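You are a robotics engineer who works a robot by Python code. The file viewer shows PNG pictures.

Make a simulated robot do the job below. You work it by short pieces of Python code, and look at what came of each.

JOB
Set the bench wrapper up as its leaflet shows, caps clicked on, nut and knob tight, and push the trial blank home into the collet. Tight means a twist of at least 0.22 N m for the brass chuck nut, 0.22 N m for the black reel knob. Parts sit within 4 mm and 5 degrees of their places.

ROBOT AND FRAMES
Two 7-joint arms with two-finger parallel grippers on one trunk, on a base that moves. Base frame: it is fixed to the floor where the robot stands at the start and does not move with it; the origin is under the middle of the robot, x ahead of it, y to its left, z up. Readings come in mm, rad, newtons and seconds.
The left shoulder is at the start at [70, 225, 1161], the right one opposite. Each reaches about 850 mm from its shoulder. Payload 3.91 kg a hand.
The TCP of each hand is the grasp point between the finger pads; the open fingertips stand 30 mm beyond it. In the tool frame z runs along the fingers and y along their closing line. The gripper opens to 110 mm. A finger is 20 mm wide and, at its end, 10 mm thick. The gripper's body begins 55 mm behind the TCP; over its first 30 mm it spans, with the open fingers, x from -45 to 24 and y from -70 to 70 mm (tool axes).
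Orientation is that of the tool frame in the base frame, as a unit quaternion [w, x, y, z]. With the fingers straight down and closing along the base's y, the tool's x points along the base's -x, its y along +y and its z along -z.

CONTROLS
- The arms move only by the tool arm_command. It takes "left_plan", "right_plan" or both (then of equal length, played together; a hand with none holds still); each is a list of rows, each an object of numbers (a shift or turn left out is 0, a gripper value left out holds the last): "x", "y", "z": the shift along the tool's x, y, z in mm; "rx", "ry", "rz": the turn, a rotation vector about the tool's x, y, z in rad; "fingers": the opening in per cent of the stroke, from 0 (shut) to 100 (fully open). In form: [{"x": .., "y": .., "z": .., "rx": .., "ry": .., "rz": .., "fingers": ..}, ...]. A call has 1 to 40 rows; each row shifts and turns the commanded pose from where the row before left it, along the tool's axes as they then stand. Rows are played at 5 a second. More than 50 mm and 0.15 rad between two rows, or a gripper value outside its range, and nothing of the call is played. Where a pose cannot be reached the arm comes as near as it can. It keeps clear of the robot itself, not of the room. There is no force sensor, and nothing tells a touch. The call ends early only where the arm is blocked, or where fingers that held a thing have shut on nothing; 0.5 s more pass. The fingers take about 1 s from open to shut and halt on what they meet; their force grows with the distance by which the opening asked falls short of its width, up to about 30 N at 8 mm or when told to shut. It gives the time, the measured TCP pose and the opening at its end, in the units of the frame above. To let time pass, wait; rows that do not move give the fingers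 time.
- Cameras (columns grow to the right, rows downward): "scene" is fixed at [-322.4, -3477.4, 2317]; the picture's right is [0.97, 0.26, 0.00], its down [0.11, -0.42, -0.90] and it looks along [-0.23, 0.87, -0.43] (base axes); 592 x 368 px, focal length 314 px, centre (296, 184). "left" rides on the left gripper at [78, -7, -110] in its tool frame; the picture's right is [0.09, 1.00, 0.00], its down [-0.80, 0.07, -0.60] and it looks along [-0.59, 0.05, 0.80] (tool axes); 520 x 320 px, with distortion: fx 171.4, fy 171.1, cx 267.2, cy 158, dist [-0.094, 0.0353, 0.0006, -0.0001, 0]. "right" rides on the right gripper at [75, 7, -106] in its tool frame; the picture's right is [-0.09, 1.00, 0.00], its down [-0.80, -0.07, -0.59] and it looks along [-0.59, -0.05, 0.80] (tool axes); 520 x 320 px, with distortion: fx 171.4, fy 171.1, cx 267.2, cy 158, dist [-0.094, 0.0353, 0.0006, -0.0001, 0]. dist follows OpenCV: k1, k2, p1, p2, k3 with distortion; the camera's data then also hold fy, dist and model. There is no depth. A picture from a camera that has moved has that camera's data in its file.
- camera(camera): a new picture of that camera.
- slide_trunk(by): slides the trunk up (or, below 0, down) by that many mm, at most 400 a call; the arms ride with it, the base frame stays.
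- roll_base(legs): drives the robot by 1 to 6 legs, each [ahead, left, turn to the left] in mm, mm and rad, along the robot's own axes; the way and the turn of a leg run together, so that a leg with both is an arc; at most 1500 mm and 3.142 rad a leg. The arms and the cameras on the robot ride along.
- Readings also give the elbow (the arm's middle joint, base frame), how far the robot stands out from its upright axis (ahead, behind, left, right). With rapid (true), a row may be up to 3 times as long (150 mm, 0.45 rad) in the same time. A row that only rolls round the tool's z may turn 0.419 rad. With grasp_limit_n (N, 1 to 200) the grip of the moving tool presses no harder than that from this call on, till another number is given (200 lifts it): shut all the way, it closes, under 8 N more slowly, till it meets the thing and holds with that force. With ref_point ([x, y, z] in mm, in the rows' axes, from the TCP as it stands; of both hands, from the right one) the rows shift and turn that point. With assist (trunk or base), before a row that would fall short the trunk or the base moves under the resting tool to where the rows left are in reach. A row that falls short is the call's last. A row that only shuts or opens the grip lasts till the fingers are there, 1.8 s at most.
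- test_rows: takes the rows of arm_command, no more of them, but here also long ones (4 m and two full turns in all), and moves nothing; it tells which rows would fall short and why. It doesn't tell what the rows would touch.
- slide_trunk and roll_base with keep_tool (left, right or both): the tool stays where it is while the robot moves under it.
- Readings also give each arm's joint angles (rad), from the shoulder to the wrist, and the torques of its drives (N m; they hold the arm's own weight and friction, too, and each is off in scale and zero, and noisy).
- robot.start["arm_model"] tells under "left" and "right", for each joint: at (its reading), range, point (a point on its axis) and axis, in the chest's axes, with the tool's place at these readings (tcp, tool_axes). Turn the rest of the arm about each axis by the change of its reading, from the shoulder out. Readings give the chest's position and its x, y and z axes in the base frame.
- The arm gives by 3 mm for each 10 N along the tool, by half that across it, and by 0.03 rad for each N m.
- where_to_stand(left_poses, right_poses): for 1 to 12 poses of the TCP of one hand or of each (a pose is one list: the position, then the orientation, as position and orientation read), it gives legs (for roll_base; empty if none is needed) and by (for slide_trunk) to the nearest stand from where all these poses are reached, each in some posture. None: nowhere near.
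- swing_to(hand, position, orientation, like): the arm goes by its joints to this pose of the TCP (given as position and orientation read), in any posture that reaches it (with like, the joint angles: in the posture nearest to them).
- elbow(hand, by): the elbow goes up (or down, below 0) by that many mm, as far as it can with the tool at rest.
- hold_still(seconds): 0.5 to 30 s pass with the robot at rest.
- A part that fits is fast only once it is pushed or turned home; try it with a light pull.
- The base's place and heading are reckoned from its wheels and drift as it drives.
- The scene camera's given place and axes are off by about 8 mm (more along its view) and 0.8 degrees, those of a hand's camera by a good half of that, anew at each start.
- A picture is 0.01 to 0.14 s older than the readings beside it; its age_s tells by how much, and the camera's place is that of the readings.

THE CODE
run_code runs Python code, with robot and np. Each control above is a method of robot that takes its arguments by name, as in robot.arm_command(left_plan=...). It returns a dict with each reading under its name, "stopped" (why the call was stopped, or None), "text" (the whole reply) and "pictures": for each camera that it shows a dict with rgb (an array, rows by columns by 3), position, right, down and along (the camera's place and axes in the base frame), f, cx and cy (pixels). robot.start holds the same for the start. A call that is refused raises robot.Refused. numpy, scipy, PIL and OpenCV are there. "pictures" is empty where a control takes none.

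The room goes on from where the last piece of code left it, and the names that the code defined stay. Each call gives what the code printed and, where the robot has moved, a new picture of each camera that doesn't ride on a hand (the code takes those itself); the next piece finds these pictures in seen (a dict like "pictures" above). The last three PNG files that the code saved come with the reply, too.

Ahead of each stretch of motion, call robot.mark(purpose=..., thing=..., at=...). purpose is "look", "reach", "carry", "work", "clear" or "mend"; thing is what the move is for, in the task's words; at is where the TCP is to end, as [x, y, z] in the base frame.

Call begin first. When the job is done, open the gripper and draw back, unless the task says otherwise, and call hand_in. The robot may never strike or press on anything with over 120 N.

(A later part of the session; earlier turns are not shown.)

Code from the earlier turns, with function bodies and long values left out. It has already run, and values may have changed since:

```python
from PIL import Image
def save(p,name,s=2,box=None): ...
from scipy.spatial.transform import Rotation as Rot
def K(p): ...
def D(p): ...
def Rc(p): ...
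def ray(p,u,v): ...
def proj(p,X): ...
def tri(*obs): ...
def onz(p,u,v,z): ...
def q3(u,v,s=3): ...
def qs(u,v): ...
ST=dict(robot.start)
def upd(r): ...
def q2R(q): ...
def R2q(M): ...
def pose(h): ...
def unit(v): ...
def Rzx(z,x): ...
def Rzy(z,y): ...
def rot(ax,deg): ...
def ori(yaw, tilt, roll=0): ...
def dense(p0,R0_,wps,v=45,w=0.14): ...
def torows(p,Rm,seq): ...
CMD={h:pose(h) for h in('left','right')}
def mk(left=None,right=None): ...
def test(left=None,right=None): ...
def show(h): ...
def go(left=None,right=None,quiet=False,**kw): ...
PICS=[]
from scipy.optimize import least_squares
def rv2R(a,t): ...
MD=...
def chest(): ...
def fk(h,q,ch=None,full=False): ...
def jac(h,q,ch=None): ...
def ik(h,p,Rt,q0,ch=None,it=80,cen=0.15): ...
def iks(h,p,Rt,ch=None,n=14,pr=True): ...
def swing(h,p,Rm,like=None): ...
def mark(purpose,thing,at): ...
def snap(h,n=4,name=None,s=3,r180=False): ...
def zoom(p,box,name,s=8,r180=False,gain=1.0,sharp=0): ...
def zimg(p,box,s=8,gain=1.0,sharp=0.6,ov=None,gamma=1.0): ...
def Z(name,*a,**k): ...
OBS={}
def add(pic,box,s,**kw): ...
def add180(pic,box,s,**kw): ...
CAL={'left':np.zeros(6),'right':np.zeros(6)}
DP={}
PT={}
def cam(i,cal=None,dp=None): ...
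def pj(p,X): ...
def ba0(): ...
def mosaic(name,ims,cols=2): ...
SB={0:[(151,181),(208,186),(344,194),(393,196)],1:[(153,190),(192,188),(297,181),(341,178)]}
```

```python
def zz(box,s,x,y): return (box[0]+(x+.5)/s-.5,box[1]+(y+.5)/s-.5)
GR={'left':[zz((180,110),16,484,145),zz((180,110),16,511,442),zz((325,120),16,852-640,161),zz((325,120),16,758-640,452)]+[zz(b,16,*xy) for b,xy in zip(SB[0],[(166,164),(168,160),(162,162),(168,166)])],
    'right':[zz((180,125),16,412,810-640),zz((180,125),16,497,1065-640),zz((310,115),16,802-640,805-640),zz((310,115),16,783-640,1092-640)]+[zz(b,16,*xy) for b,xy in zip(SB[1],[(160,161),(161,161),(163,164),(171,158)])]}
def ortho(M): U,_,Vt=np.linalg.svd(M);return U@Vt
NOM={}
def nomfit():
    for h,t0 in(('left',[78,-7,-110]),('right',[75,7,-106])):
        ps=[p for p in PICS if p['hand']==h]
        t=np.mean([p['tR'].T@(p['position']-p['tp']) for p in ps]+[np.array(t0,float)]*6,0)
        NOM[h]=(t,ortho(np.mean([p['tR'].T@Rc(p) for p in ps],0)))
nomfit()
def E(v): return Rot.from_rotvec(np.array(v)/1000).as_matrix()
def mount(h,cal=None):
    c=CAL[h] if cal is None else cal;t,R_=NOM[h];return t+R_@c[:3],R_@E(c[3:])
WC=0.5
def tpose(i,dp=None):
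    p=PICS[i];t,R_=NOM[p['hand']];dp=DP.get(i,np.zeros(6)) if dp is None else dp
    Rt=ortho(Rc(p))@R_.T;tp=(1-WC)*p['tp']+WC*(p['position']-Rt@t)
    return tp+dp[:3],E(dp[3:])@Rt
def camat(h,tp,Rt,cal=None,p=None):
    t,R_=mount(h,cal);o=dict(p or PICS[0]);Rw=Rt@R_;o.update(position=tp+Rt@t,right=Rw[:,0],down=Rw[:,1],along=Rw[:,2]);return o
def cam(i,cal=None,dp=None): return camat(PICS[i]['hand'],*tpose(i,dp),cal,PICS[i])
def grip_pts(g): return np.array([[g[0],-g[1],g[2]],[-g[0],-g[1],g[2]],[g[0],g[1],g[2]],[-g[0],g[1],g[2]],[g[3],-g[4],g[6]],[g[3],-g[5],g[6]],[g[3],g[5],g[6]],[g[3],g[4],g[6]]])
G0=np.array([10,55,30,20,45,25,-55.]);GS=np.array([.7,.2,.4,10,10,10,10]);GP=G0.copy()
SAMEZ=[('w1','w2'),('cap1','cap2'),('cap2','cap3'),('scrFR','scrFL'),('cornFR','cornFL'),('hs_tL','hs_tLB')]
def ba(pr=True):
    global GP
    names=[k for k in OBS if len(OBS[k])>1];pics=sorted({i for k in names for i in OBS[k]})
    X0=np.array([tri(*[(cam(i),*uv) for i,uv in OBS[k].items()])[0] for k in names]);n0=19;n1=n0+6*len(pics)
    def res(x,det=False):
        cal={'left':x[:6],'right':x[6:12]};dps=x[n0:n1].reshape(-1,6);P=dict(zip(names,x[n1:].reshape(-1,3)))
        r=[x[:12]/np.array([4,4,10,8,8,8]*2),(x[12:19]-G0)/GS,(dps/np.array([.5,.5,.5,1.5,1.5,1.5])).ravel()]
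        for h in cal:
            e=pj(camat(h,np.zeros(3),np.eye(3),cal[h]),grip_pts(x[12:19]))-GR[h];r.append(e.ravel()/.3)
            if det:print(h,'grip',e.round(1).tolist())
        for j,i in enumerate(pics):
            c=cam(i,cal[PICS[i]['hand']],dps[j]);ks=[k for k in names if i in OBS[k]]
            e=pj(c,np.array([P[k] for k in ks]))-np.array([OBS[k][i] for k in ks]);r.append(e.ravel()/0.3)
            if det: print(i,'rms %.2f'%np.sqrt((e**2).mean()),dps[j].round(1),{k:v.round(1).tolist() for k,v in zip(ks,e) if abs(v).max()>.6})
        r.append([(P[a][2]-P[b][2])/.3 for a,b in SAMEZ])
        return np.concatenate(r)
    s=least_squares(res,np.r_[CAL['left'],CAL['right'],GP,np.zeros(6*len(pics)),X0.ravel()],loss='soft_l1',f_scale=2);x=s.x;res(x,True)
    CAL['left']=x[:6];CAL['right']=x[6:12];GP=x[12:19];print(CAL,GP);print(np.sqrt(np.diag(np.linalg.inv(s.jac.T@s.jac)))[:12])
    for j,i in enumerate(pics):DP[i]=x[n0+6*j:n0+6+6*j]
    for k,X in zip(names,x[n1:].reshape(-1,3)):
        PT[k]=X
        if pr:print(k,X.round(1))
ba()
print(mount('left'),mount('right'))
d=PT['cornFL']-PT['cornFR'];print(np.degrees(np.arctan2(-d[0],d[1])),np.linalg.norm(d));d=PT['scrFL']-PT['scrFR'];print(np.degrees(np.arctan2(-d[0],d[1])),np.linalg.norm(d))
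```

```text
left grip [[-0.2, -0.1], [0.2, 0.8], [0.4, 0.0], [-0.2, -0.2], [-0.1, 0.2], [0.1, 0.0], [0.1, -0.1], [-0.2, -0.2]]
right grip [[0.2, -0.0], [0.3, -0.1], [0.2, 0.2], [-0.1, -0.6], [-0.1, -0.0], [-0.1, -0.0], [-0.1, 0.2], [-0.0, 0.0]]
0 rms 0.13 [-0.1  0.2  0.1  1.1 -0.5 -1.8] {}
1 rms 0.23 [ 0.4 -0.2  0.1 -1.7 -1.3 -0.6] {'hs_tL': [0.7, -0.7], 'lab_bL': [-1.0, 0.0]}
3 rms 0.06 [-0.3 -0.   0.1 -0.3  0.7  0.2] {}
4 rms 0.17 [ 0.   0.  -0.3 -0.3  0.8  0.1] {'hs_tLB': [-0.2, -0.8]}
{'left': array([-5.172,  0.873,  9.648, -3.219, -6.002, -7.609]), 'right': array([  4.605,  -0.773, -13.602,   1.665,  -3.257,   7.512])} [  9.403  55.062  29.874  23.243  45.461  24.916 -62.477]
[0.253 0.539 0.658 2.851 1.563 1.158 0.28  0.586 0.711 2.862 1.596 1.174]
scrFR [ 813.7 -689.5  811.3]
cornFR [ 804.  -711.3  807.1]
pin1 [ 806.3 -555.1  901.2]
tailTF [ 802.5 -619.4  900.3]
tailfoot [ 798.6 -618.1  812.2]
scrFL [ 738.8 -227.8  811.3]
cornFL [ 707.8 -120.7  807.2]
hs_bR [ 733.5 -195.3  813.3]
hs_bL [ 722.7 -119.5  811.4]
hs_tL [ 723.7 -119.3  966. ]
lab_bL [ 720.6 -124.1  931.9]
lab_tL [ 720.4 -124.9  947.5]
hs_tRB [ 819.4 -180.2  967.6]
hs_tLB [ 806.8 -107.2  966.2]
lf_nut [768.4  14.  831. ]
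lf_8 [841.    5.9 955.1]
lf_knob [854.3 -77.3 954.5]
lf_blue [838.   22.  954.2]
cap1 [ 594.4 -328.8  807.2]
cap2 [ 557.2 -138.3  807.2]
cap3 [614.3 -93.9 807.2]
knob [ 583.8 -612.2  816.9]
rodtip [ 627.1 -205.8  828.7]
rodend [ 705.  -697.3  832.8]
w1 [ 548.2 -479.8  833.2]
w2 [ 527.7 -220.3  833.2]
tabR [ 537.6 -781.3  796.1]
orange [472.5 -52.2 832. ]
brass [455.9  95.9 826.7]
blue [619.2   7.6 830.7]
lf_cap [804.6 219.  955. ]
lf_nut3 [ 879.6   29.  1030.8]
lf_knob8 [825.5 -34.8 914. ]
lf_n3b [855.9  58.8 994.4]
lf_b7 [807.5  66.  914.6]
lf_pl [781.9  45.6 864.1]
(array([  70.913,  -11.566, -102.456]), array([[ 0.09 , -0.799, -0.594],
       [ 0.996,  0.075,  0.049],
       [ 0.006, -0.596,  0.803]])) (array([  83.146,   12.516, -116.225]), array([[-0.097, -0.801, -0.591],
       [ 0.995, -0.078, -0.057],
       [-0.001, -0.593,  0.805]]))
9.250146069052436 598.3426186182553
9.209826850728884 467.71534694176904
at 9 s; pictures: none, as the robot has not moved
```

```python
YAW=9.23;B=rot([0,0,1],YAW);U_,V_,Z_=B.T
def tb(X): return np.array(X)@B
def fb(u,v=None,z=None): return B@np.array(u if v is None else [u,v,z],float)
def onp(i,uv,n,d):
    o,r=ray(cam(i),*uv);return o+r*(d-o@n)/(r@n)
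for k in('pin1','tailTF','cornFL','cornFR','hs_bR','hs_tL','hs_tRB','hs_tLB','w1','w2','orange','brass','blue','cap1','cap2','cap3','knob','rodtip','rodend','tabR'):print(k,tb(PT[k]).round(1))
v1=tb(PT['pin1'])[1]
print('pin2',tb(onp(4,OBS['pin2'][4],Z_,901.2)),tb(onp(4,OBS['pin2'][4],V_,v1)))
print('pin3',tb(onp(4,OBS['pin3'][4],V_,v1)))
print('upright foot',tb(onp(4,zz((130,20),8,645,495),Z_,811)),tb(onp(4,zz((130,20),8,612,497),Z_,811)),tb(onp(4,zz((130,20),8,705,590),Z_,811)))
for u in (820,840,860,880): print('stud',tb(onp(4,OBS['stud'][4],U_,u)),'hub',tb(onp(4,zz((130,20),8,715,1108),U_,u)),tb(onp(4,zz((130,20),8,680,1108),U_,u)),'pin3',tb(onp(4,OBS['pin3'][4],U_,u)))
for u in (725,730,735,740): print('spin',tb(onp(4,OBS['spin'][4],U_,u)))
print('pin1 base',tb(onp(4,zz((130,20),8,470,473),Z_,901.2)))
print('scrBL',tb(onp(4,OBS['scrBL'][4],Z_,811)),'scrBR',tb(onp(4,OBS['scrBR'][4],Z_,811)),'tabL',tb(onp(0,OBS['tabL'][0],Z_,797)),'tab back',tb(onp(4,zz((130,20),8,500,700),Z_,797)))
print('collet top',tb(tri((cam(0),*q3(218,390)),(cam(1),*OBS['collet'][1]))[0]),tb(onp(0,zz((70,100),7,115,175),Z_,797)))
print('tape',tb(tri((cam(0),*zz((235,45),8,888,695)),(cam(1),*zz((360,30),6,765,528)))[0]))
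print('legs',onp(0,q3(515,195),Z_,0),onp(0,q3(942,155),Z_,0),onp(1,q3(692,240),Z_,0),onp(1,q3(1115,125),Z_,0))
```

```text
pin1 [ 706.9 -677.2  901.2]
tailTF [ 692.8 -740.1  900.3]
cornFL [ 679.3 -232.7  807.2]
cornFR [ 679.5 -831.   807.1]
hs_bR [ 692.7 -310.4  813.3]
hs_tL [ 695.2 -233.8  966. ]
hs_tRB [ 779.8 -309.3  967.6]
hs_tLB [ 779.1 -235.3  966.2]
w1 [ 464.2 -561.5  833.2]
w2 [ 485.5 -302.1  833.2]
orange [ 458.  -127.3  832. ]
brass [465.4  21.5 826.7]
blue [612.4 -91.8 830.7]
cap1 [ 534.  -419.9  807.2]
cap2 [ 527.8 -225.9  807.2]
cap3 [ 591.2 -191.2  807.2]
knob [ 478.1 -697.9  816.9]
rodtip [ 585.9 -303.7  828.7]
rodend [ 584.  -801.4  832.8]
tabR [ 405.4 -857.4  796.1]
pin2 [ 759.456 -677.946  901.2  ] [ 757.501 -677.22   902.788]
pin3 [ 833.823 -677.22   917.925]
upright foot [ 819.566 -731.319  811.   ] [ 818.407 -743.332  811.   ] [ 875.757 -728.786  811.   ]
stud [ 820.    -661.852 1045.965] hub [ 820.    -697.981 1046.145] [ 820.    -709.161 1045.218] pin3 [ 820.    -673.063  926.512]
stud [ 840.    -667.294 1039.66 ] hub [ 840.    -705.274 1039.849] [ 840.    -717.027 1038.874] pin3 [ 840.    -679.079  914.088]
stud [ 860.    -672.736 1033.354] hub [ 860.    -712.566 1033.552] [ 860.    -724.892 1032.53 ] pin3 [ 860.    -685.095  901.663]
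stud [ 880.    -678.178 1027.048] hub [ 880.    -719.859 1027.256] [ 880.    -732.757 1026.187] pin3 [ 880.    -691.111  889.239]
spin [ 725.    -363.171  924.221]
spin [ 730.    -359.914  920.078]
spin [ 735.    -356.657  915.934]
spin [ 740.   -353.4   911.79]
pin1 base [ 704.927 -728.685  901.2  ]
scrBL [ 887.127 -342.921  811.   ] scrBR [ 888.378 -815.303  811.   ] tabL [403.051 191.672 797.   ] tab back [ 952.146 -855.779  797.   ]
collet top [ 529.505 -769.318  849.954] [ 536.14  -781.397  797.   ]
tape [609.518  76.213 830.255]
legs [ 581.057 -750.18     0.   ] [421.699 216.824   0.   ] [ 570.321 -741.841    0.   ] [415.836 213.279   0.   ]
at 9 s; pictures: none, as the robot has not moved
```

```python
cl=camat('left',np.zeros(3),np.eye(3));cr=camat('right',np.zeros(3),np.eye(3))
for nm,a,b in(('railfront-',(445,527),(458,570)),('railback-',(355,635),(405,650)),('railback+',(1332,697),(1140,622)),('railfront+',(1228,577),(1090,528)),('purple-',(375,662),(420,668)),('purple+',(1325,712),(1130,630)),('led dot',(967,817),(801,727)),('led l',(803,812),(684,732))):
    print(nm,*tri((cl,*q3(*a)),(cr,*q3(*b))))
for x in(24,35,45):
    print(x,[ (lambda o,d:(o+d*(x-o[0])/d[0]).round())(*ray(cr,*q3(*uv))) for uv in((285,865),(1258,820),(500,930),(1035,930),(750,812),(750,855))])
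save(seen['scene'],'s.png',10,(385,110,535,230))
```

```text
railfront- [ 27.485 -50.418 -59.448] [0.003 0.003]
railback- [ 24.198 -53.569 -72.597] [0.026 0.026]
railback+ [ 23.053  53.119 -73.463] [0.553 0.553]
railfront+ [ 22.058  55.014 -53.936] [0.229 0.229]
purple- [ 21.193 -52.1   -73.711] [0.036 0.036]
purple+ [ 22.807  51.169 -74.814] [0.23 0.23]
led dot [ 24.076   6.599 -86.081] [0.068 0.068]
led l [ 24.354  -7.444 -86.202] [0.004 0.004]
24 [array([ 24., -49., -99.]), array([ 24.,  51., -98.]), array([  24.,  -22., -105.]), array([  24.,   27., -106.]), array([ 24.,   1., -95.]), array([ 24.,   1., -99.])]
35 [array([  35.,  -38., -102.]), array([  35.,   44., -102.]), array([  35.,  -16., -107.]), array([  35.,   25., -108.]), array([ 35.,   3., -99.]), array([  35.,    4., -102.])]
45 [array([  45.,  -27., -105.]), array([  45.,   38., -105.]), array([  45.,  -10., -109.]), array([  45.,   22., -109.]), array([  45.,    5., -103.]), array([  45.,    5., -105.])]
at 9 s; pictures: s.png
```

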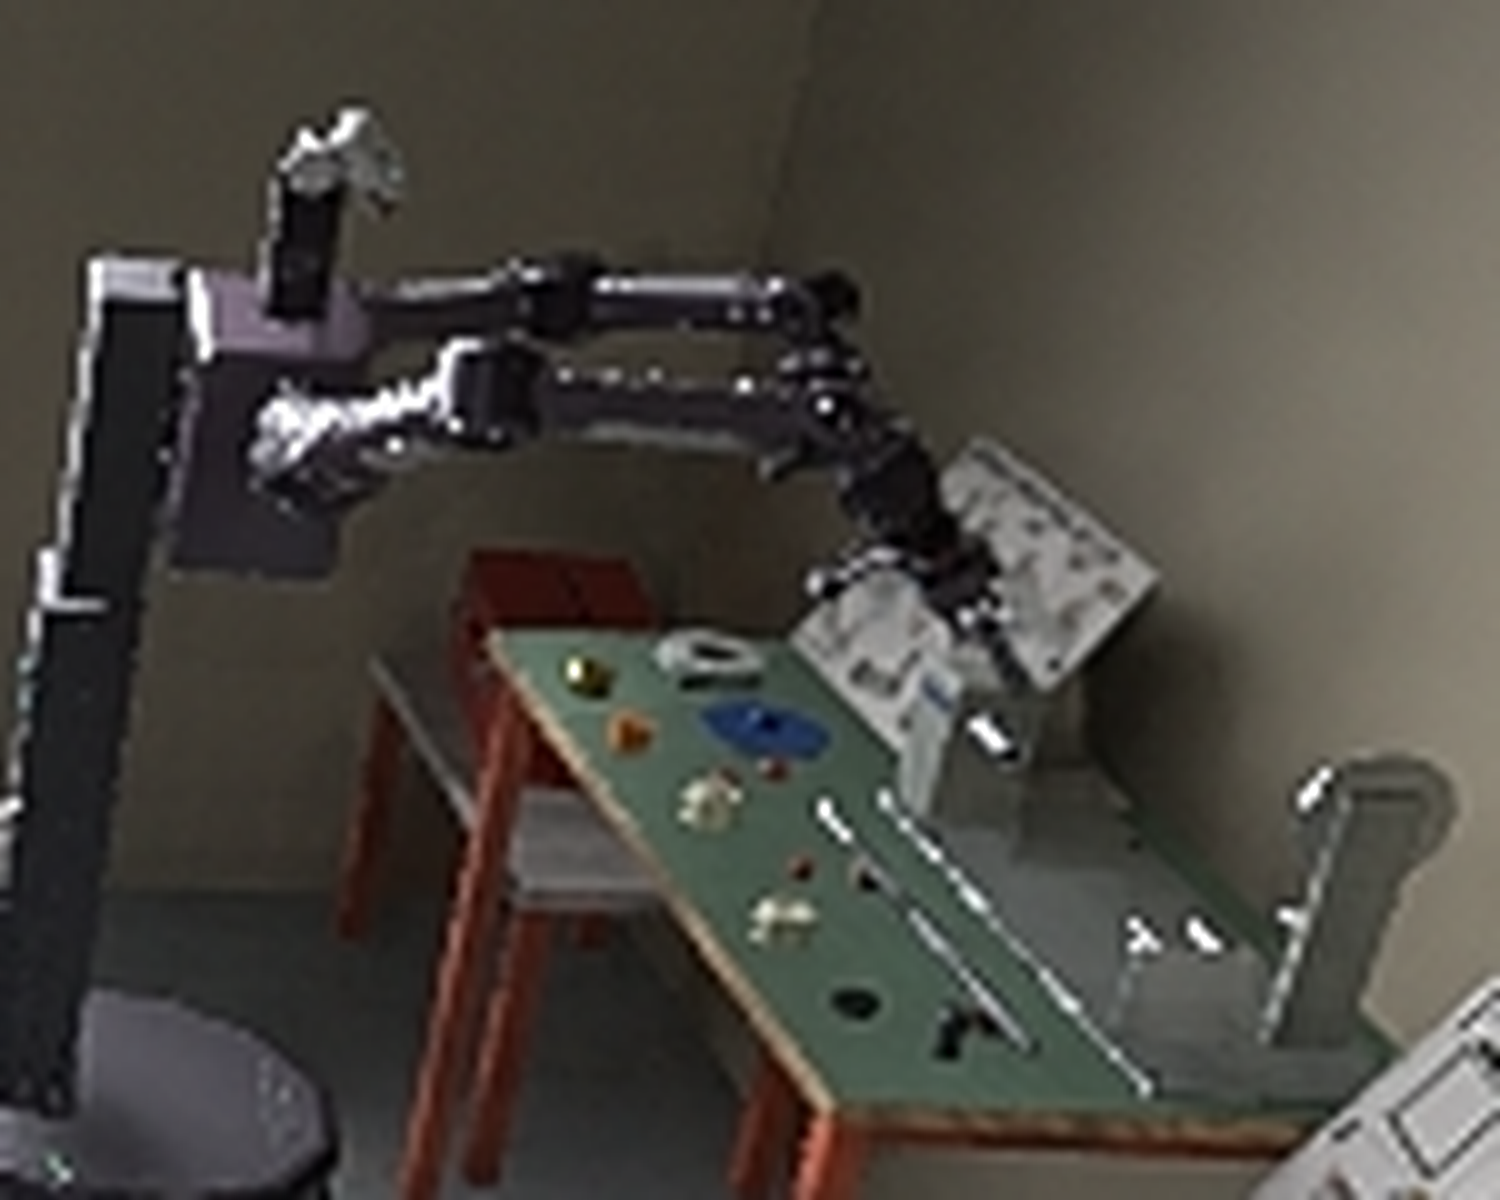

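```python
import time
def bfk(h,Q,T,Rb):
    m=MD[h];N=len(Q);t=np.broadcast_to(T,(N,3)).copy();Rm=np.broadcast_to(Rb,(N,3,3)).copy();P=np.zeros((N,7,3));A=P.copy()
    for i in range(7):
        a=m['ax'][i];P[:,i]=t+Rm@m['pt'][i];A[:,i]=Rm@a;Kx=np.array([[0,-a[2],a[1]],[a[2],0,-a[0]],[-a[1],a[0],0]]);th=(Q[:,i]-m['at'][i])[:,None,None]
        Rm=Rm@(np.eye(3)+np.sin(th)*Kx+(1-np.cos(th))*(Kx@Kx));t=P[:,i]-Rm@m['pt'][i]
    return t+Rm@m['tcp'],Rm@m['TR'],P,A
def bik(h,p,Rt,Q,T,Rb,it=45,cen=.1):
    lo,hi=MD[h]['rng'].T;mid=(lo+hi)/2;hf=(hi-lo)/2
    for k in range(it):
        pp,RR,P,A=bfk(h,Q,T,Rb);Jt=np.concatenate([np.cross(A,pp[:,None]-P)/300,A],2);J=Jt.transpose(0,2,1)
        e=np.c_[(p-pp)/300,Rot.from_matrix(Rt@RR.transpose(0,2,1)).as_rotvec()]
        g=-cen*((Q-mid)/hf)**5 if k<it-6 else 0*Q
        dq=g+(Jt@np.linalg.solve(J@Jt+2e-3*np.eye(6),(e-(J@g[...,None])[...,0])[...,None]))[...,0]
        dq*=np.minimum(1,.4/(np.abs(dq).max(1)+1e-9))[:,None];Q=np.clip(Q+dq,lo,hi)
    return Q,300*np.linalg.norm(e,axis=1),np.minimum(Q-lo,hi-Q).min(1),P,pp,RR
BOX={'table':((403,-858,760),(952,192,797)),'plate':((679,-831,797),(902,-233,811)),'head':((692,-311,811),(781,-233,967)),'spin':((718,-360,902),(748,-311,932)),'tail':((692,-746,811),(775,-733,905)),'up':((818,-745,811),(878,-729,1050)),'disc':((790,-730,978),(908,-722,1096)),'lf1':((742,-230,797),(800,200,890)),'lf2':((800,-230,797),(860,200,990)),'lf3':((860,-230,797),(920,200,1080)),'wall':((1000,-3000,0),(1100,3000,3000))}
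HS=np.array([[0,y,-80,27] for y in(-42,0,42)]+[[-20,0,-75,27],[0,0,-120,38],[0,0,-155,38],[0,0,-190,45],[80,0,-115,25],[50,0,-125,20]],float)
def spheres(P,pp,RR):
    C=[pp[:,None]+np.einsum('nij,kj->nki',RR,HS[:,:3])];r=list(HS[:,3])
    for a,b,n,rad in((1,3,5,55),(3,4,6,48)):
        t=np.linspace(0,1,n)[None,:,None];C.append(P[:,a][:,None]*(1-t)+P[:,b][:,None]*t);r+=[rad]*n
    return np.concatenate(C,1),np.array(r)
def clear(P,pp,RR,names=False):
    C,r=spheres(P,pp,RR);C=C@B;ds=[]
    for lo,hi in BOX.values(): ds.append((np.linalg.norm(np.maximum(0,np.maximum(np.array(lo)-C,C-np.array(hi))),axis=2)-r).min(1))
    ds=np.array(ds)
    return (ds.min(0),[list(BOX)[k] for k in ds.argmin(0)]) if names else ds.min(0)
def chest_at(u,v,yaw,z): Rb=rot([0,0,1],YAW+yaw);return fb(u,v,z)+Rb@np.array([8,-3,0]),Rb
def scan(h,poses,ch,ns=16,pr=False):
    lo,hi=MD[h]['rng'].T;rg=np.random.default_rng(1);n=len(poses)
    Q=lo+(hi-lo)*rg.uniform(.12,.88,(n*ns,7));p=np.repeat([x[0] for x in poses.values()],ns,0);Rt=np.repeat([x[1] for x in poses.values()],ns,0)
    Q,e,mg,P,pp,RR=bik(h,p,Rt,Q,*ch);cl=clear(P,pp,RR);sc=np.where((e<2)&(cl>5),mg,-1).reshape(n,ns);out={}
    for j,k in enumerate(poses):
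        b=j*ns+sc[j].argmax();out[k]=(sc[j].max(),Q[b])
        if pr: print('%-14s'%(k,),'mg %.2f cl %3.0f'%(sc[j].max(),cl[b]),Q[b].round(2),'elb',tb(P[b,3]).round())
    return out
def Rins(d,side,al):
    # d: direction of insertion; side: where the camera (tool +x) is; al>0: hand leans to camera's side (camera looks more from the side)
    d=unit(d);s=unit(np.array(side)-d*(d@side));a=np.radians(al);return Rzx(d*np.cos(a)-s*np.sin(a),s*np.cos(a)+d*np.sin(a))
def hz(deg): return U_*np.cos(np.radians(deg))+V_*np.sin(np.radians(deg))
def vz(deg): return U_*np.cos(np.radians(deg))+Z_*np.sin(np.radians(deg))
ch=chest_at(200,-400,0,1250);t0=time.time()
LP={}
for nm,pt in(('pin1',(707,-680,901)),('pin3',(845,-680,910)),('stud',(848,-670,1037))):
    for sd,al in((0,-30),(-45,-30),(-90,-30),(180,30),(135,30),(90,30),(180,0),(90,0),(0,0)): LP[nm,sd,al]=(fb(pt),Rins(-V_,vz(sd),al))
for nm,pt in(('w1',(464,-561,835)),('or',(458,-127,835)),('tape',(610,76,835)),('knob',(478,-698,830))):
    for sd,al in((0,-30),(-60,-30),(180,30),(120,30),(180,0),(90,0),(0,0),(-90,0)): LP[nm,sd,al]=(fb(pt),Rins(-Z_,hz(sd),al))
scan('left',LP,ch,pr=True);print(time.time()-t0)
```

```text
('pin1', 0, -30) mg 0.34 cl  22 [ 0.6  -0.07 -1.37  1.03  0.24  0.18 -0.94] elb [ 446. -215. 1006.]
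('pin1', -45, -30) mg 0.41 cl  57 [ 0.87  0.01 -1.49  1.17 -0.11 -0.12  0.05] elb [ 505. -194. 1059.]
('pin1', -90, -30) mg 0.27 cl  53 [ 1.03 -0.13 -1.39  0.86 -0.62  0.2   0.73] elb [ 529. -234. 1101.]
('pin1', 180, 30) mg 0.32 cl  22 [ 0.54 -0.08 -1.25  1.04  0.15  0.19  2.09] elb [ 433. -219.  998.]
('pin1', 135, 30) mg 0.35 cl  67 [ 1.19 -0.05 -2.    1.17  0.16 -0.13 -2.59] elb [ 549. -209. 1133.]
('pin1', 90, 30) mg 0.29 cl  83 [ 1.19 -0.11 -1.76  0.92 -0.32  0.33 -2.04] elb [ 548. -229. 1138.]
('pin1', 180, 0) mg 0.24 cl  21 [ 0.87 -0.17 -1.46  0.64 -0.15  0.76  2.32] elb [ 499. -245. 1063.]
('pin1', 90, 0) mg 0.24 cl  43 [ 0.88 -0.16 -1.55  0.65 -0.04  0.76 -2.28] elb [ 502. -243. 1065.]
('pin1', 0, 0) mg 0.24 cl  21 [ 0.89 -0.16 -1.58  0.65  0.01  0.76 -0.67] elb [ 502. -244. 1066.]
('pin3', 0, -30) mg -1.00 cl  41 [ 0.95 -0.4  -1.09  0.03  0.    0.68 -0.95] elb [ 487. -297. 1076.]
('pin3', -45, -30) mg -1.00 cl  59 [ 1.09 -0.4  -1.82  0.11 -0.01  0.49  0.47] elb [ 511. -311. 1124.]
('pin3', -90, -30) mg -1.00 cl  10 [ 1.51 -0.4   2.57  0.11  0.24  1.05  1.98] elb [ 553. -283. 1215.]
('pin3', 180, 30) mg -1.00 cl  41 [ 0.95 -0.4  -1.09  0.03 -0.    0.68  2.19] elb [ 487. -297. 1076.]
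('pin3', 135, 30) mg -1.00 cl  63 [ 1.1  -0.4  -1.45  0.1  -0.25  0.45  3.  ] elb [ 515. -311. 1132.]
('pin3', 90, 30) mg -1.00 cl  89 [ 1.19 -0.4  -2.13  0.06 -0.    0.89 -1.64] elb [ 549. -266. 1168.]
('pin3', 180, 0) mg -1.00 cl  24 [ 1.04 -0.4  -1.65  0.03  0.1   1.07 -3.  ] elb [ 528. -253. 1109.]
('pin3', 90, 0) mg -1.00 cl  14 [ 1.03 -0.4  -1.57  0.03  0.    1.08 -2.1 ] elb [ 524. -252. 1101.]
('pin3', 0, 0) mg -1.00 cl -46 [ 1.01 -0.25  2.57  0.03 -1.46  2.01 -1.06] elb [ 514. -238. 1080.]
('stud', 0, -30) mg 0.29 cl  78 [ 1.08 -0.11 -1.48  0.83  0.16  0.16 -0.45] elb [ 536. -228. 1113.]
('stud', -45, -30) mg 0.28 cl  80 [ 1.33 -0.12 -1.59  0.8  -0.25  0.19  0.45] elb [ 561. -233. 1181.]
('stud', -90, -30) mg -1.00 cl  49 [-1.15  2.57  1.02  1.25  0.11  0.45  1.72] elb [ 517.  -26. 1347.]
('stud', 180, 30) mg 0.27 cl  76 [ 0.97 -0.13 -1.23  0.84 -0.01  0.18  2.42] elb [ 522. -234. 1090.]
('stud', 135, 30) mg 0.27 cl  94 [ 1.4  -0.13 -1.75  0.81 -0.15  0.21 -2.53] elb [ 564. -233. 1196.]
('stud', 90, 30) mg -1.00 cl  68 [ 1.78 -0.35  2.57  0.06  0.11  1.97  3.  ] elb [ 552. -282. 1296.]
('stud', 180, 0) mg -1.00 cl  91 [ 1.24 -0.22 -1.63  0.43  0.06  0.89 -3.  ] elb [ 525. -311. 1153.]
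('stud', 90, 0) mg -1.00 cl  87 [ 1.21 -0.21 -1.57  0.43  0.    0.89 -1.93] elb [ 526. -311. 1157.]
('stud', 0, 0) mg -1.00 cl  16 [ 0.87 -0.4   0.78  1.53  1.06 -1.86  2.18] elb [ 503. -279. 1085.]
('w1', 0, -30) mg 0.26 cl  66 [ 0.41 -0.07 -1.48  1.65 -0.69 -1.75 -0.98] elb [ 397. -216.  978.]
('w1', -60, -30) mg 0.61 cl  66 [ 0.4   0.21 -1.35  1.87 -0.66 -1.17 -2.06] elb [ 395. -132.  978.]
('w1', 180, 30) mg 0.27 cl  80 [ 0.58 -0.06 -1.82  1.67  0.47 -1.73  1.36] elb [ 435. -213.  998.]
('w1', 120, 30) mg 0.61 cl  73 [ 0.38  0.21 -1.34  1.87 -0.64 -1.17  1.05] elb [ 391. -132.  976.]
('w1', 180, 0) mg 0.20 cl  86 [ 0.08 -0.17 -1.11  1.62 -0.   -1.81  1.11] elb [ 307. -243.  959.]
('w1', 90, 0)  mg 0.20 cl  86 [ 0.07 -0.17 -1.08  1.62 -0.09 -1.81 -0.4 ] elb [ 304. -245.  959.]
('w1', 0, 0)   mg 0.20 cl  86 [ 0.09 -0.16 -1.13  1.62  0.09 -1.81 -2.09] elb [ 311. -241.  959.]
('w1', -90, 0) mg 0.19 cl  86 [ 0.14 -0.15 -1.22  1.61  0.35 -1.82  2.45] elb [ 324. -239.  960.]
('or', 0, -30) mg 0.08 cl  66 [-0.4   1.59 -0.96  2.43  0.45 -0.8  -1.89] elb [ 281.  125. 1235.]
('or', -60, -30) mg 0.23 cl  66 [ 1.32  1.8  -2.23  2.28 -0.41 -0.1  -2.47] elb [ 220.  120. 1250.]
('or', 180, 30) mg 0.08 cl  80 [-1.04 -0.09  0.34  2.43 -0.49 -0.81  0.28] elb [  26. -196. 1081.]
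('or', 120, 30) mg 0.27 cl  73 [-0.88  0.66  0.49  2.23 -1.19 -0.31  0.38] elb [ 108.   16. 1088.]
('or', 180, 0) mg 0.21 cl  86 [ 0.5   1.36 -1.12  2.3  -1.22 -0.54  2.37] elb [ 321.  114. 1183.]
('or', 90, 0)  mg 0.21 cl  86 [ 0.61  1.37 -1.23  2.3  -1.2  -0.53  0.8 ] elb [ 325.  114. 1188.]
('or', 0, 0)   mg 0.20 cl  86 [ 1.06  1.37 -1.72  2.31 -1.12 -0.5  -0.74] elb [ 342.  115. 1209.]
('or', -90, 0) mg 0.21 cl  86 [ 0.71  1.37 -1.34  2.3  -1.19 -0.52 -2.33] elb [ 329.  115. 1193.]
('tape', 0, -30) mg 0.66 cl  66 [ 1.11  1.66 -1.83  1.85 -0.34 -0.19 -1.53] elb [ 264.  125. 1249.]
('tape', -60, -30) mg 0.40 cl  66 [ 0.84  1.51 -1.41  1.46 -0.74  0.48 -2.6 ] elb [ 305.  123. 1226.]
('tape', 180, 30) mg 0.66 cl  73 [ 0.72  1.66 -1.47  1.85 -0.31 -0.18  1.64] elb [ 271.  125. 1256.]
('tape', 120, 30) mg 0.70 cl  73 [ 0.61  1.5  -1.17  1.46 -0.76  0.47  0.53] elb [ 303.  123. 1222.]
('tape', 180, 0) mg 0.37 cl  86 [ 1.65  1.32 -2.19  1.56 -1.03  0.03  1.82] elb [ 366.  111. 1246.]
('tape', 90, 0) mg 0.37 cl  66 [ 1.59 -0.03  2.11  1.56  1.03  0.03  1.61] elb [ 575. -167. 1246.]
('tape', 0, 0) mg 0.38 cl  54 [ 1.6  -0.03  2.12  1.56  1.02  0.03  0.03] elb [ 575. -166. 1248.]
('tape', -90, 0) mg 0.21 cl  66 [ 1.38 -0.12  1.85  1.51  1.26 -0.17 -1.39] elb [ 568. -192. 1189.]
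('knob', 0, -30) mg -1.00 cl   4 [ 0.54 -0.4  -1.55  1.01 -0.69 -1.55 -0.9 ] elb [ 415. -312. 1022.]
('knob', -60, -30) mg 0.18 cl  61 [ 0.41 -0.22 -1.38  1.38 -0.41 -1.15 -2.31] elb [ 394. -262.  988.]
('knob', 180, 30) mg -1.00 cl  29 [ 0.46 -0.4  -1.69  1.06  0.26 -1.57  1.41] elb [ 393. -312. 1009.]
('knob', 120, 30) mg 0.16 cl  68 [ 0.59 -0.24 -1.48  1.34 -0.65 -1.06  1.22] elb [ 436. -268. 1014.]
('knob', 180, 0) mg -1.00 cl   1 [ 0.25 -0.4  -1.17  1.01  0.26 -1.65  0.98] elb [ 349. -310.  992.]
('knob', 90, 0) mg -1.00 cl   4 [ 0.26 -0.4  -1.11  1.02 -0.05 -1.65 -0.33] elb [ 352. -310.  993.]
('knob', 0, 0) mg -1.00 cl  23 [ 1.07 -0.4  -1.73  0.75 -1.42 -0.38 -0.09] elb [ 510. -311. 1121.]
('knob', -90, 0) mg -1.00 cl 117 [-1.15  2.57  1.21  1.99 -1.01 -0.17 -0.73] elb [ 516.  -27. 1350.]
0.49007129669189453
at 9 s; pictures: none, as the robot has not moved
```

```python
LP={};RP={}
for nm,pt in(('pin1',(707,-715,901)),('pin2',(759,-715,901)),('pin3',(845,-715,910)),('stud',(848,-700,1037))):
    for sd in(0,-20): LP[nm,sd]=(fb(pt),Rins(-V_,vz(sd),-25))
for sd in(60,160): LP['knobturn%d'%sd,sd]=(fb(848,-660,1037),Rins(-V_,vz(sd),0))
for nm,pt,al in(('w1',(464,-561,840),-25),('w2',(485,-302,840),-25),('or',(458,-127,840),-25),('tape',(610,76,840),-25),('knob',(478,-698,830),0)):
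    for sd in(40,0,-40,-80): LP[nm,sd]=(fb(pt),Rins(-Z_,hz(sd),al))
for nm,pt,al in(('collet',(530,-770,865),-25),('nut',(465,21,835),0)):
    for sd in(80,40,0,-40,-80): RP[nm,sd]=(fb(pt),Rins(-Z_,hz(sd),al))
RP['colins',0]=(fb(733,-385,917),Rins(V_,vz(0),-25))
for sd in(0,180): RP['nutturn%d'%sd,sd]=(fb(733,-365,917),Rins(V_,vz(sd),0))
for sd in(90,-90): RP['blank',sd]=(fb(585,-560,850),Rins(-Z_,hz(sd),0));RP['blankin',sd]=(fb(733,-560,935),Rins(-Z_,hz(sd),0))
def grp(o):
    g={}
    for k,v in o.items(): g[k[0]]=max(g.get(k[0],-1),v[0])
    return g
RES=[];t0=time.time()
import itertools
for u,v,yw,z in itertools.product((170,220,270),(-350,-430,-510),(-20,0),(1150,1280)):
    ch=chest_at(u,v,yw,z);a=grp(scan('left',LP,ch,6));b=grp(scan('right',RP,ch,6));RES.append(((u,v,yw,z),a,b))
print(time.time()-t0,list(a),list(b))
for k,a,b in RES: print(k,' '.join('%2d'%(max(x,-.01)*100) for x in a.values()),'|',' '.join('%2d'%(max(x,-.01)*100) for x in b.values()))
```

```text
6.266522407531738 ['pin1', 'pin2', 'pin3', 'stud', 'knobturn60', 'knobturn160', 'w1', 'w2', 'or', 'tape', 'knob'] ['collet', 'nut', 'colins', 'nutturn0', 'nutturn180', 'blank', 'blankin']
(170, -350, -20, 1150) 65 62 47 62 66 48 31  7 -1 44 -1 | 43 -1 76 49 36 39 26
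(170, -350, -20, 1280) 47 38 -1 54 23 13 61 28 24 66 -1 | 64 -1 56 -1 -1 41 24
(170, -350, 0, 1150) 14  0 -1 -1 -1 -1 28 20  4 48 -1 | 38 -1 84 108 50 23 17
(170, -350, 0, 1280) -1 -1 -1 -1 -1 -1 38 45 34 73 -1 | 44 -1 107 86 56 38 26
(170, -430, -20, 1150) 89 89 76 83 93 39 26 -1  9 55 13 | 30 -1 59 31 21 41  9
(170, -430, -20, 1280) 73 69 52 80 73 47 53 23 37 72 13 | 55 -1 40 -1 -1 39  5
(170, -430, 0, 1150) 42 35  0 27 -1 -1 45 12 17 66 -1 | 29 -1 88 92 54 30 20
(170, -430, 0, 1280) 25  5 -1 10 -1 -1 62 40 35 90 -1 | 36 -1 90 70 58 39 26
(170, -510, -20, 1150) 77 91 101 101 113 33 18 -1 18 65 34 | 25 -1 38  7  2 26 -1
(170, -510, -20, 1280) 92 90 80 105 92 41 34 26 54 84 30 | 49 -1 17 -1 -1 23 -1
(170, -510, 0, 1150) 67 61 39 52 44 38 25 11 31 79 -1 | 23 -1 88 72 56 36 22
(170, -510, 0, 1280) 52 42 -1 43 -1 -1 52 42 44 95  9 | 33 -1 70 48 38 39 25
(220, -350, -20, 1150) 66 59 46 69 79 37 29  1 -1 48 -1 | 29 -1 89 67 48 39 28
(220, -350, -20, 1280) 51 47 30 64 65 40 56 24 18 63 -1 | 51 -1 72 42 33 42 32
(220, -350, 0, 1150) 20 14 -1 10 -1 -1 23 11 -1 44 -1 | 30 -1 68 95 55 20 16
(220, -350, 0, 1280)  1 -1 -1 -1 -1 -1 39 36 24 58 -1 | 35 -1 101 100 57 37 24
(220, -430, -20, 1150) 84 83 68 87 104 28 22 -1  2 53  7 | 23 -1 71 49 38 42 28
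(220, -430, -20, 1280) 73 75 65 88 91 31 50 16 32 69 11 | 40 -1 55 24 19 40 27
(220, -430, 0, 1150) 47 43 26 40 40 35 37  1  5 52 -1 | 28 -1 72 99 58 29 20
(220, -430, 0, 1280) 34 25 -1 32 12  8 60 28 33 76 -1 | 37 -1 100 84 61 38 25
(220, -510, -20, 1150) 65 76 93 80 103 20  6 -1 18 63 28 | 18 -1 50 29 19 31  8
(220, -510, -20, 1280) 94 95 90 102 91 25 29 19 46 77 27 | 41 -1 35 -1 -1 30  6
(220, -510, 0, 1150) 72 68 53 60 65 45 17 -1 24 64 -1 |  9 -1 80 82 63 36 24
(220, -510, 0, 1280) 60 53 32 56 48 39 46 29 43 94 16 | 21 -1 79 64 52 38 26
(270, -350, -20, 1150) 57 60 19 74 88 29 28 -1 -1 40 -1 | 24 -1 78 80 49 37 28
(270, -350, -20, 1280) 52 51 44 69 76 33 62 21 15 62 -1 | 41 -1 85 62 51 41 31
(270, -350, 0, 1150) 24 20  6 22 26 22 21 -1 -1 41 -1 | 33 -1 49 77 61 10 13
(270, -350, 0, 1280) 11  0 -1 11  4 -1 42 30 16 62 -1 | 39 -1 87 111 62 36 22
(270, -430, -20, 1150) 71 77 59 39 95 18 14 -1 -1 43 -1 | 29 -1 81 63 50 42 29
(270, -430, -20, 1280) 74 78 73 93 89 34 49 16 29 70 15 | 30 -1 68 45 35 40 29
(270, -430, 0, 1150) 50 48 31 49 54 40 31 -1 -1 41 -1 | 16 -1 54 82 63 16 20
(270, -430, 0, 1280) 40 35 17 43 41 33 58 21 26 70 -1 | 37 -1 91 95 66 36 24
(270, -510, -20, 1150) 53 63 85 65 82 10 -1 -1 24 56 18 | 17 -1 59 42 31 34 22
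(270, -510, -20, 1280) 83 92 97 85 86 32 30 15 46 74 24 | 28 -1 48 24 16 34 20
(270, -510, 0, 1150) 75 74 54 67 78 34  7 -1 15 56 -1 | -1 -1 65 90 67 29 25
(270, -510, 0, 1280) 65 61 48 65 65 34 39 19 39 82 22 | 24 -1 86 75 61 36 26
at 9 s; pictures: none, as the robot has not moved
```

```python
RP={}
for nm,pt,al in(('collet',(530,-770,865),-25),('nut',(465,21,835),0)):
    for sd in(120,80,40,0,-40,-80): RP[nm,sd]=(fb(pt),Rins(-Z_,hz(sd),al))
RP['colins',0]=(fb(733,-385,917),Rins(V_,vz(0),-25))
for sd in(0,180): RP['nutturn%d'%sd,sd]=(fb(733,-365,917),Rins(V_,vz(sd),0))
RP['nutpre',0]=(fb(733,-430,917),Rins(V_,vz(90),0))
RES=[]
for u,v,yw,z in itertools.product((120,170,220),(-180,-240,-300,-360),(0,15,30),(1160,1230,1300)):
    ch=chest_at(u,v,yw,z);b=grp(scan('right',RP,ch,6));RES.append(((u,v,yw,z),b))
print(list(b))
for k,b in sorted(RES,key=lambda r:-min(r[1].values()))[:20]: print(k,' '.join('%2d'%(max(x,-.01)*100) for x in b.values()))
```

```text
['collet', 'nut', 'colins', 'nutturn0', 'nutturn180', 'nutpre']
(120, -240, 30, 1300) 72 35 75 54 59 41
(120, -180, 30, 1230) 61 34 59 51 50 35
(120, -180, 30, 1160) 57 34 55 34 37 43
(120, -240, 30, 1230) 61 32 62 50 59 54
(170, -180, 30, 1300) 72 36 55 51 36 32
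(170, -240, 30, 1300) 65 30 57 48 43 52
(220, -180, 15, 1300) 77 30 87 66 67 47
(170, -180, 15, 1300) 78 26 101 57 55 36
(120, -180, 15, 1160) 64 25 99 67 26 48
(120, -180, 15, 1230) 66 25 107 57 29 38
(220, -240, 30, 1300) 65 28 44 42 23 60
(170, -180, 15, 1160) 57 21 83 75 52 56
(170, -180, 15, 1230) 57 21 100 69 68 49
(120, -180, 30, 1300) 70 36 73 38 41 21
(120, -300, 30, 1230) 49 20 69 67 32 71
(120, -300, 30, 1300) 71 17 85 67 75 59
(220, -180, 15, 1230) 55 15 75 76 74 57
(220, -180, 0, 1300) 80 15 106 61 54 44
(170, -300, 30, 1300) 66 15 63 57 38 69
(120, -240, 30, 1160) 52 33 60 52 15 62
at 9 s; pictures: none, as the robot has not moved
```

```python
chA=chest_at(140,-200,24,1280)
for sd in(-30,30,90): RP['colins',sd]=(fb(733,-385,917),Rins(V_,vz(sd),-28))
for sd in(-60,90,240): RP['nutturn',sd]=(fb(733,-365,917),Rins(V_,vz(sd),0))
scan('right',RP,chA,16,True)
print('pallet',onp(1,q3(245,45),Z_,0),'other table leg',tb(onp(1,q3(378,462),Z_,0)),'wall',tb(onp(1,q3(100,585),Z_,0)),tb(onp(1,q3(500,482),Z_,0)))
mosaic('a.png',[zimg(0,(60,112,100,142),16,gain=1.6),zimg(1,(190,140,230,170),16,gain=1.6),zimg(3,(280,152,310,180),16,gain=1.6)])
```

```text
('collet', 120) mg 0.47 cl  91 [ 0.41  1.59 -1.5   0.85 -1.    0.99  2.36] elb [ 429. -647. 1268.]
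('collet', 80) mg 0.83 cl 101 [-0.08  1.72 -1.63  1.09  0.63  0.92 -2.13] elb [ 422. -649. 1307.]
('collet', 40) mg 0.70 cl 101 [-0.05  1.79 -1.77  1.3   0.77  0.52 -1.52] elb [ 419. -648. 1329.]
('collet', 0)  mg 0.67 cl 101 [-0.46  1.9  -1.47  1.56  0.74  0.06 -0.93] elb [ 450. -626. 1351.]
('collet', -40) mg 0.58 cl 101 [-0.25  1.99 -1.43  1.76  0.27 -0.19 -0.37] elb [ 440. -622. 1381.]
('collet', -80) mg 0.63 cl 101 [ 0.25  1.94 -1.47  1.74 -0.45 -0.23  0.21] elb [ 397. -646. 1369.]
('nut', 120)   mg 0.33 cl  86 [ 1.42 -0.08 -2.02  1.42 -1.11 -0.08 -1.74] elb [ 551. -220. 1227.]
('nut', 80)    mg 0.33 cl  86 [ 1.41 -0.07 -2.01  1.41 -1.12 -0.09 -1.05] elb [ 551. -221. 1225.]
('nut', 40)    mg 0.33 cl  86 [ 1.41 -0.07 -2.01  1.41 -1.12 -0.09 -0.35] elb [ 551. -221. 1225.]
('nut', 0)     mg 0.28 cl  86 [ 1.35 -0.05 -1.94  1.4  -1.18 -0.15  0.3 ] elb [ 551. -228. 1209.]
('nut', -40)   mg 0.28 cl  86 [ 0.13 -0.11 -0.78  1.55  0.1  -1.73 -1.34] elb [ 329. -311.  989.]
('nut', -80)   mg 0.28 cl  86 [ 0.13 -0.11 -0.78  1.55  0.11 -1.73 -0.65] elb [ 330. -311.  989.]
('colins', 0)  mg 0.87 cl  37 [-0.28  1.13 -0.44  1.34  0.41  0.96 -0.46] elb [ 391. -629. 1147.]
('nutturn0', 0) mg 0.60 cl  37 [ 0.31  1.12 -0.91  1.04 -0.06  1.41 -0.75] elb [ 459. -593. 1148.]
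('nutturn180', 180) mg 0.60 cl  37 [ 0.32  1.12 -0.88  1.03 -0.2   1.41  2.28] elb [ 460. -592. 1147.]
('nutpre', 0)  mg 0.42 cl  59 [ 0.29  1.11 -0.91  0.86  0.15  1.59 -2.14] elb [ 455. -594. 1144.]
('colins', -30) mg 0.97 cl  61 [-0.07  1.4  -0.83  1.48  0.5   0.73  0.12] elb [ 427. -640. 1217.]
('colins', 30) mg 0.79 cl  21 [-0.18  0.78  0.04  1.11 -0.67  1.19 -1.76] elb [ 370. -576. 1068.]
('colins', 90) mg -1.00 cl -28 [ 0.37  0.67 -0.59  0.44  0.22  1.98 -1.97] elb [ 466. -496. 1062.]
('nutturn', -60) mg 0.60 cl  12 [ 0.34  1.1  -1.05  1.    0.41  1.41  0.68] elb [ 461. -589. 1143.]
('nutturn', 90) mg 0.60 cl  53 [ 0.31  1.12 -0.9   1.04 -0.09  1.41 -2.34] elb [ 459. -593. 1148.]
('nutturn', 240) mg 0.60 cl  12 [ 0.31  1.12 -0.92  1.04  0.01  1.41  1.4 ] elb [ 458. -593. 1148.]
pallet [  123.582 -1541.859     0.   ] other table leg [  780.617 -2052.487     0.   ] wall [  993.679 -3516.85      0.   ] [  956.993 -1702.351     0.   ]
at 9 s; pictures: a.png
```

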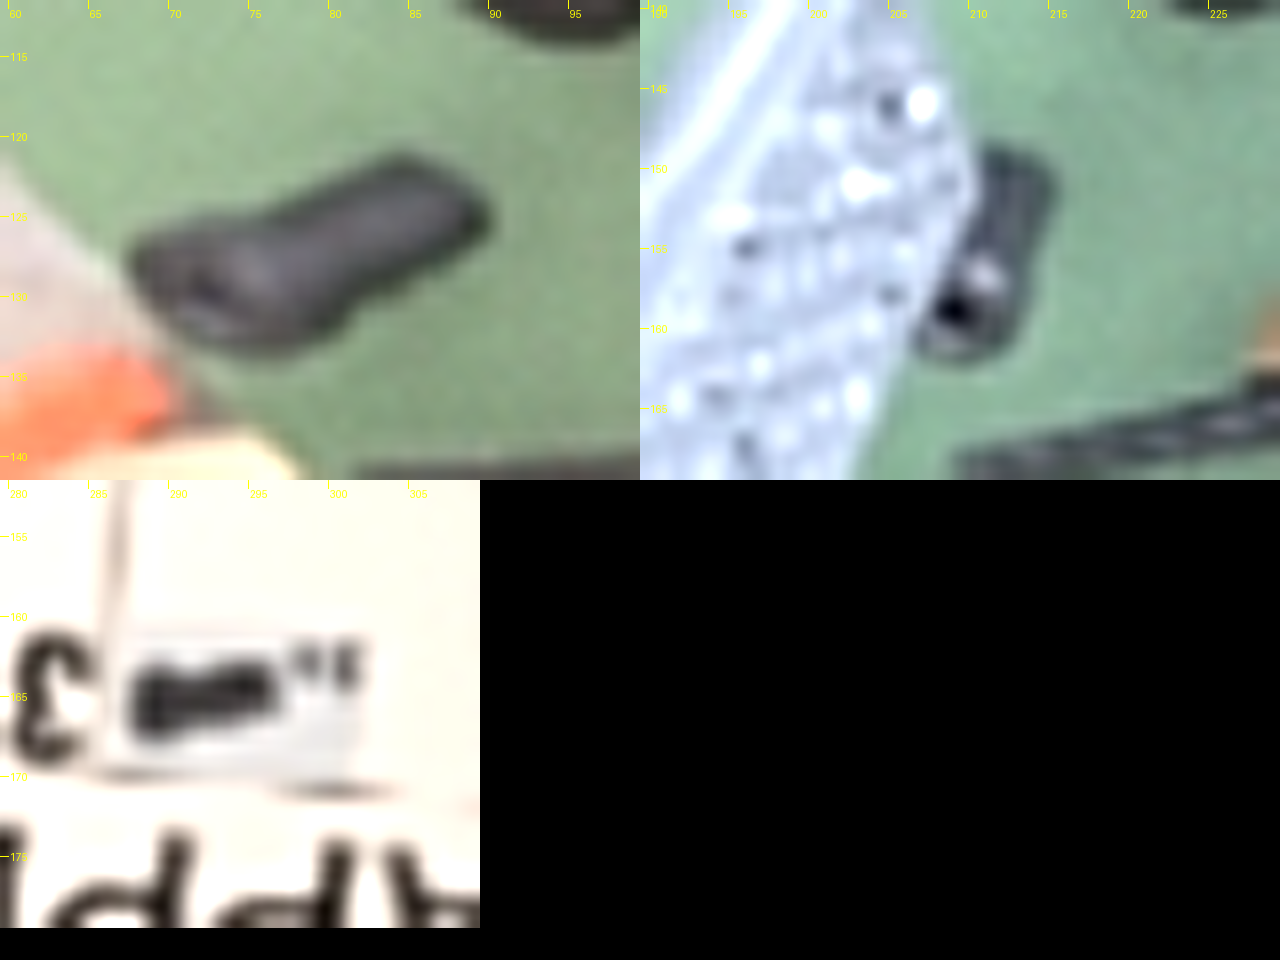

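```python
BOX['wall']=((965,-3000,0),(1100,3000,3000))
lw=[dict(p=[340,380,1040],R=ori(-100,0))]
test(lw)
def simpath(h,wps,q=None,ch=None,start=None,pr=True):
    ch=ch or chest();q=np.array(ST[h+'_joint angles'] if q is None else q,float)[None]
    seq=dense(*(start or CMD[h]),wps);mc=(1e9,'');mm=9;me=0
    for p_,R_,f in seq:
        q,e,mg,P,pp,RR=bik(h,p_,R_,q,*ch,it=9,cen=.05);c,nm=clear(P,pp,RR,True);mc=min(mc,(round(c[0]),nm[0]));mm=min(mm,mg[0]);me=max(me,e[0])
    if pr:print('sim',h,'clear',mc,'margin %.2f err %.1f'%(mm,me),q[0].round(2),'elb',tb(P[0,3]).round())
    return q[0]
simpath('left',lw)
lw2=[dict(p=[340,380,1040],R=ori(110,0))];test(lw2);simpath('left',lw2)
```

```text
15 rows: left hand would fall short: row 13, 14, 15 (row 13: joint 3, 5 at its end (1 is at the shoulder); short by 14.0 mm and 0.052 rad; another posture of the arm reaches the last pose; with assist the robot looks for a place from which the rows are in reach)
sim left clear (168, 'lf2') margin 0.00 err 130.6 [ 2.97  1.35 -2.57  2.16 -1.47  0.43  0.43] elb [ 184.  493. 1232.]
14 rows: left hand would fall short: row 3, 4, 5, 6, 7, 8, 9, 10, 11, 12, 13, 14 (row 3: joint 5, 7 at its end (1 is at the shoulder); short by 16.0 mm and 0.07 rad; another posture of the arm reaches the last pose; with assist the robot looks for a place from which the rows are in reach)
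sim left clear (168, 'lf2') margin 0.00 err 472.9 [ 2.8   1.34 -2.23  2.34 -1.47  0.28  3.  ] elb [ 194.  490. 1234.]
at 9 s; pictures: scene
```

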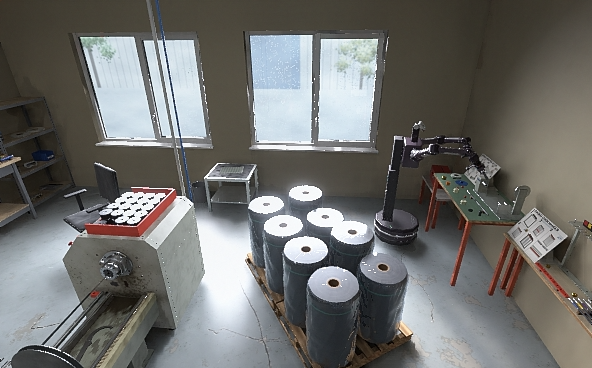

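```python
chB=chest_at(190,-510,-14,1300)
for nm,pt in(('cap3',(591,-191,835)),('blue',(612,-92,845))):
    for sd in(40,0,-40,-80): LP[nm,sd]=(fb(pt),Rins(-Z_,hz(sd),-25))
scan('left',LP,chB,16,True)
c0=chest();cU=(c0[0]+[0,0,120],c0[1])
Rp=Rins(-Z_,hz(-9-40),-25);pp_=np.array([380,400,1030.])
st=(CMD['left'][0]+[0,0,120],CMD['left'][1])
simpath('left',[dict(p=pp_,R=Rp)],ch=cU,start=st)
Rp=Rins(-Z_,hz(-9+20),-25)
simpath('left',[dict(p=pp_,R=Rp)],ch=cU,start=st)
test([dict(p=pp_-[0,0,120],R=Rp)])
```

```text
('pin1', 0)    mg 0.79 cl  21 [ 0.54  0.39 -1.37  1.25  0.38  0.29 -0.8 ] elb [ 486. -255. 1058.]
('pin1', -20)  mg 0.85 cl  38 [ 0.76  0.45 -1.64  1.34  0.41  0.09 -0.29] elb [ 529. -247. 1097.]
('pin2', 0)    mg 0.73 cl  21 [ 0.67  0.32 -1.45  1.05  0.42  0.35 -0.63] elb [ 513. -281. 1075.]
('pin2', -20)  mg 0.79 cl  35 [ 0.76  0.39 -1.52  1.16  0.3   0.2  -0.28] elb [ 532. -265. 1095.]
('pin3', 0)    mg 0.54 cl  30 [ 0.77  0.14 -1.28  0.63  0.23  0.58 -0.65] elb [ 529. -340. 1089.]
('pin3', -20)  mg 0.63 cl  44 [ 0.87  0.23 -1.48  0.77  0.21  0.41 -0.19] elb [ 550. -318. 1111.]
('stud', 0)    mg 0.87 cl  55 [ 1.01  0.47 -1.53  1.2   0.31  0.23 -0.38] elb [ 573. -252. 1154.]
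('stud', -20)  mg 0.91 cl  55 [ 1.12  0.51 -1.6   1.26  0.16  0.16 -0.  ] elb [ 585. -244. 1182.]
('knobturn60', 60) mg 0.84 cl  52 [ 1.08  0.44 -1.49  0.88  0.05  0.91 -1.46] elb [ 584. -264. 1170.]
('knobturn160', 160) mg 0.49 cl  69 [ 1.2   0.32 -2.04  0.68  0.85  0.79 -2.51] elb [ 595. -301. 1187.]
('w1', 40)     mg 0.10 cl  76 [ 0.14  0.28 -1.16  1.86 -0.44 -1.9  -0.63] elb [ 379. -258. 1010.]
('w1', 0)      mg 0.40 cl  76 [ 0.44  0.52 -1.61  2.02  0.05 -1.61 -1.37] elb [ 460. -211. 1055.]
('w1', -40)    mg 0.43 cl  76 [-0.56  0.13 -0.8   2.09  0.81 -0.99  2.57] elb [ 181. -251. 1038.]
('w1', -80)    mg 0.42 cl  76 [ 0.32  0.75 -1.2   2.09 -0.74 -0.85 -2.2 ] elb [ 441. -144. 1082.]
('w2', 40)     mg 0.25 cl  76 [-0.21  1.09 -0.73  2.26 -0.98 -1.39 -0.15] elb [ 363.  -55. 1148.]
('w2', 0)      mg 0.19 cl  76 [ 0.52  1.42 -1.93  2.33  0.45 -0.97 -1.65] elb [ 412.  -31. 1241.]
('w2', -40)    mg 0.22 cl  76 [-0.44  1.6  -0.88  2.29  0.16 -0.51 -2.07] elb [ 397.  -21. 1288.]
('w2', -80)    mg 0.31 cl  76 [ 0.76  1.62 -1.84  2.2  -0.29 -0.16 -2.53] elb [ 387.  -18. 1293.]
('or', 40)     mg 0.27 cl  76 [ 2.59  1.34  2.16  2.24  0.28 -0.85 -0.68] elb [ 424.  -32. 1338.]
('or', 0)      mg 0.36 cl  76 [-0.31  1.81 -1.38  2.16  0.6  -0.43 -1.51] elb [ 406.  -27. 1346.]
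('or', -40)    mg 0.47 cl  76 [ 0.24  1.86 -1.78  2.04  0.34  0.03 -2.11] elb [ 367.  -21. 1364.]
('or', -80)    mg 0.50 cl  76 [-0.6   1.94 -1.01  1.93  0.32  0.3  -2.5 ] elb [ 445.  -47. 1370.]
('tape', 40)   mg 0.83 cl  76 [ 0.63  1.73 -1.66  1.55 -0.26 -0.18 -0.74] elb [ 371.  -15. 1321.]
('tape', 0)    mg 0.77 cl  76 [ 0.65  1.74 -1.8   1.43 -0.    0.2  -1.39] elb [ 367.  -14. 1321.]
('tape', -40)  mg 0.92 cl  76 [ 0.46  1.64 -1.63  1.17 -0.01  0.65 -2.  ] elb [ 387.  -18. 1300.]
('tape', -80)  mg 0.08 cl  72 [ 1.04  1.43 -2.12  0.82 -0.49  1.   -2.92] elb [ 432.  -35. 1261.]
('knob', 40)   mg 0.29 cl  81 [ 0.12 -0.11 -1.05  1.5   0.5  -1.67 -1.65] elb [ 348. -370. 1007.]
('knob', 0)    mg 0.18 cl  81 [ 1.13 -0.14 -1.82  1.34 -1.29 -0.38  0.15] elb [ 558. -433. 1171.]
('knob', -40)  mg 0.28 cl  81 [ 0.07 -0.12 -0.85  1.52 -0.29 -1.67 -2.44] elb [ 337. -369. 1006.]
('knob', -80)  mg 0.24 cl  81 [ 1.2  -0.16 -1.91  1.36 -1.23 -0.29 -1.19] elb [ 563. -442. 1189.]
('cap3', 40)   mg 0.45 cl  71 [ 0.19  1.45 -1.02  2.07 -0.69 -0.89 -0.34] elb [ 407.  -28. 1250.]
('cap3', 0)    mg 0.43 cl  63 [ 0.99  1.64 -2.02  2.08 -0.14 -0.55 -1.32] elb [ 381.  -17. 1294.]
('cap3', -40)  mg 0.54 cl  62 [-0.05  1.71 -1.03  1.97 -0.08 -0.09 -1.9 ] elb [ 400.  -22. 1322.]
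('cap3', -80)  mg 0.46 cl  71 [-0.27  1.65 -0.65  1.81 -0.41  0.25 -2.54] elb [ 407.  -23. 1306.]
('blue', 40)   mg 0.58 cl  81 [-0.52  0.22  0.67  1.93 -0.66 -1.12 -1.97] elb [ 208. -203. 1041.]
('blue', 0)    mg 0.61 cl  81 [ 0.9   1.77 -1.88  1.91 -0.17 -0.26 -1.38] elb [ 354.  -12. 1320.]
('blue', -40)  mg 0.77 cl  81 [ 0.81  1.75 -1.78  1.75 -0.22  0.18 -2.03] elb [ 361.  -13. 1321.]
('blue', -80)  mg 0.39 cl  71 [-0.35  1.71 -0.63  1.55 -0.37  0.53 -2.61] elb [ 413.  -26. 1322.]
sim left clear (223, 'lf3') margin 0.00 err 409.4 [ 1.16  1.86 -1.28  2.13 -1.01  0.21  3.  ] elb [  98.  510. 1314.]
sim left clear (222, 'lf3') margin 0.06 err 0.0 [ 1.78  1.75 -1.78  2.33 -1.32 -0.38 -0.7 ] elb [ 123.  511. 1270.]
22 rows: every row is in reach
at 9 s; pictures: scene
```

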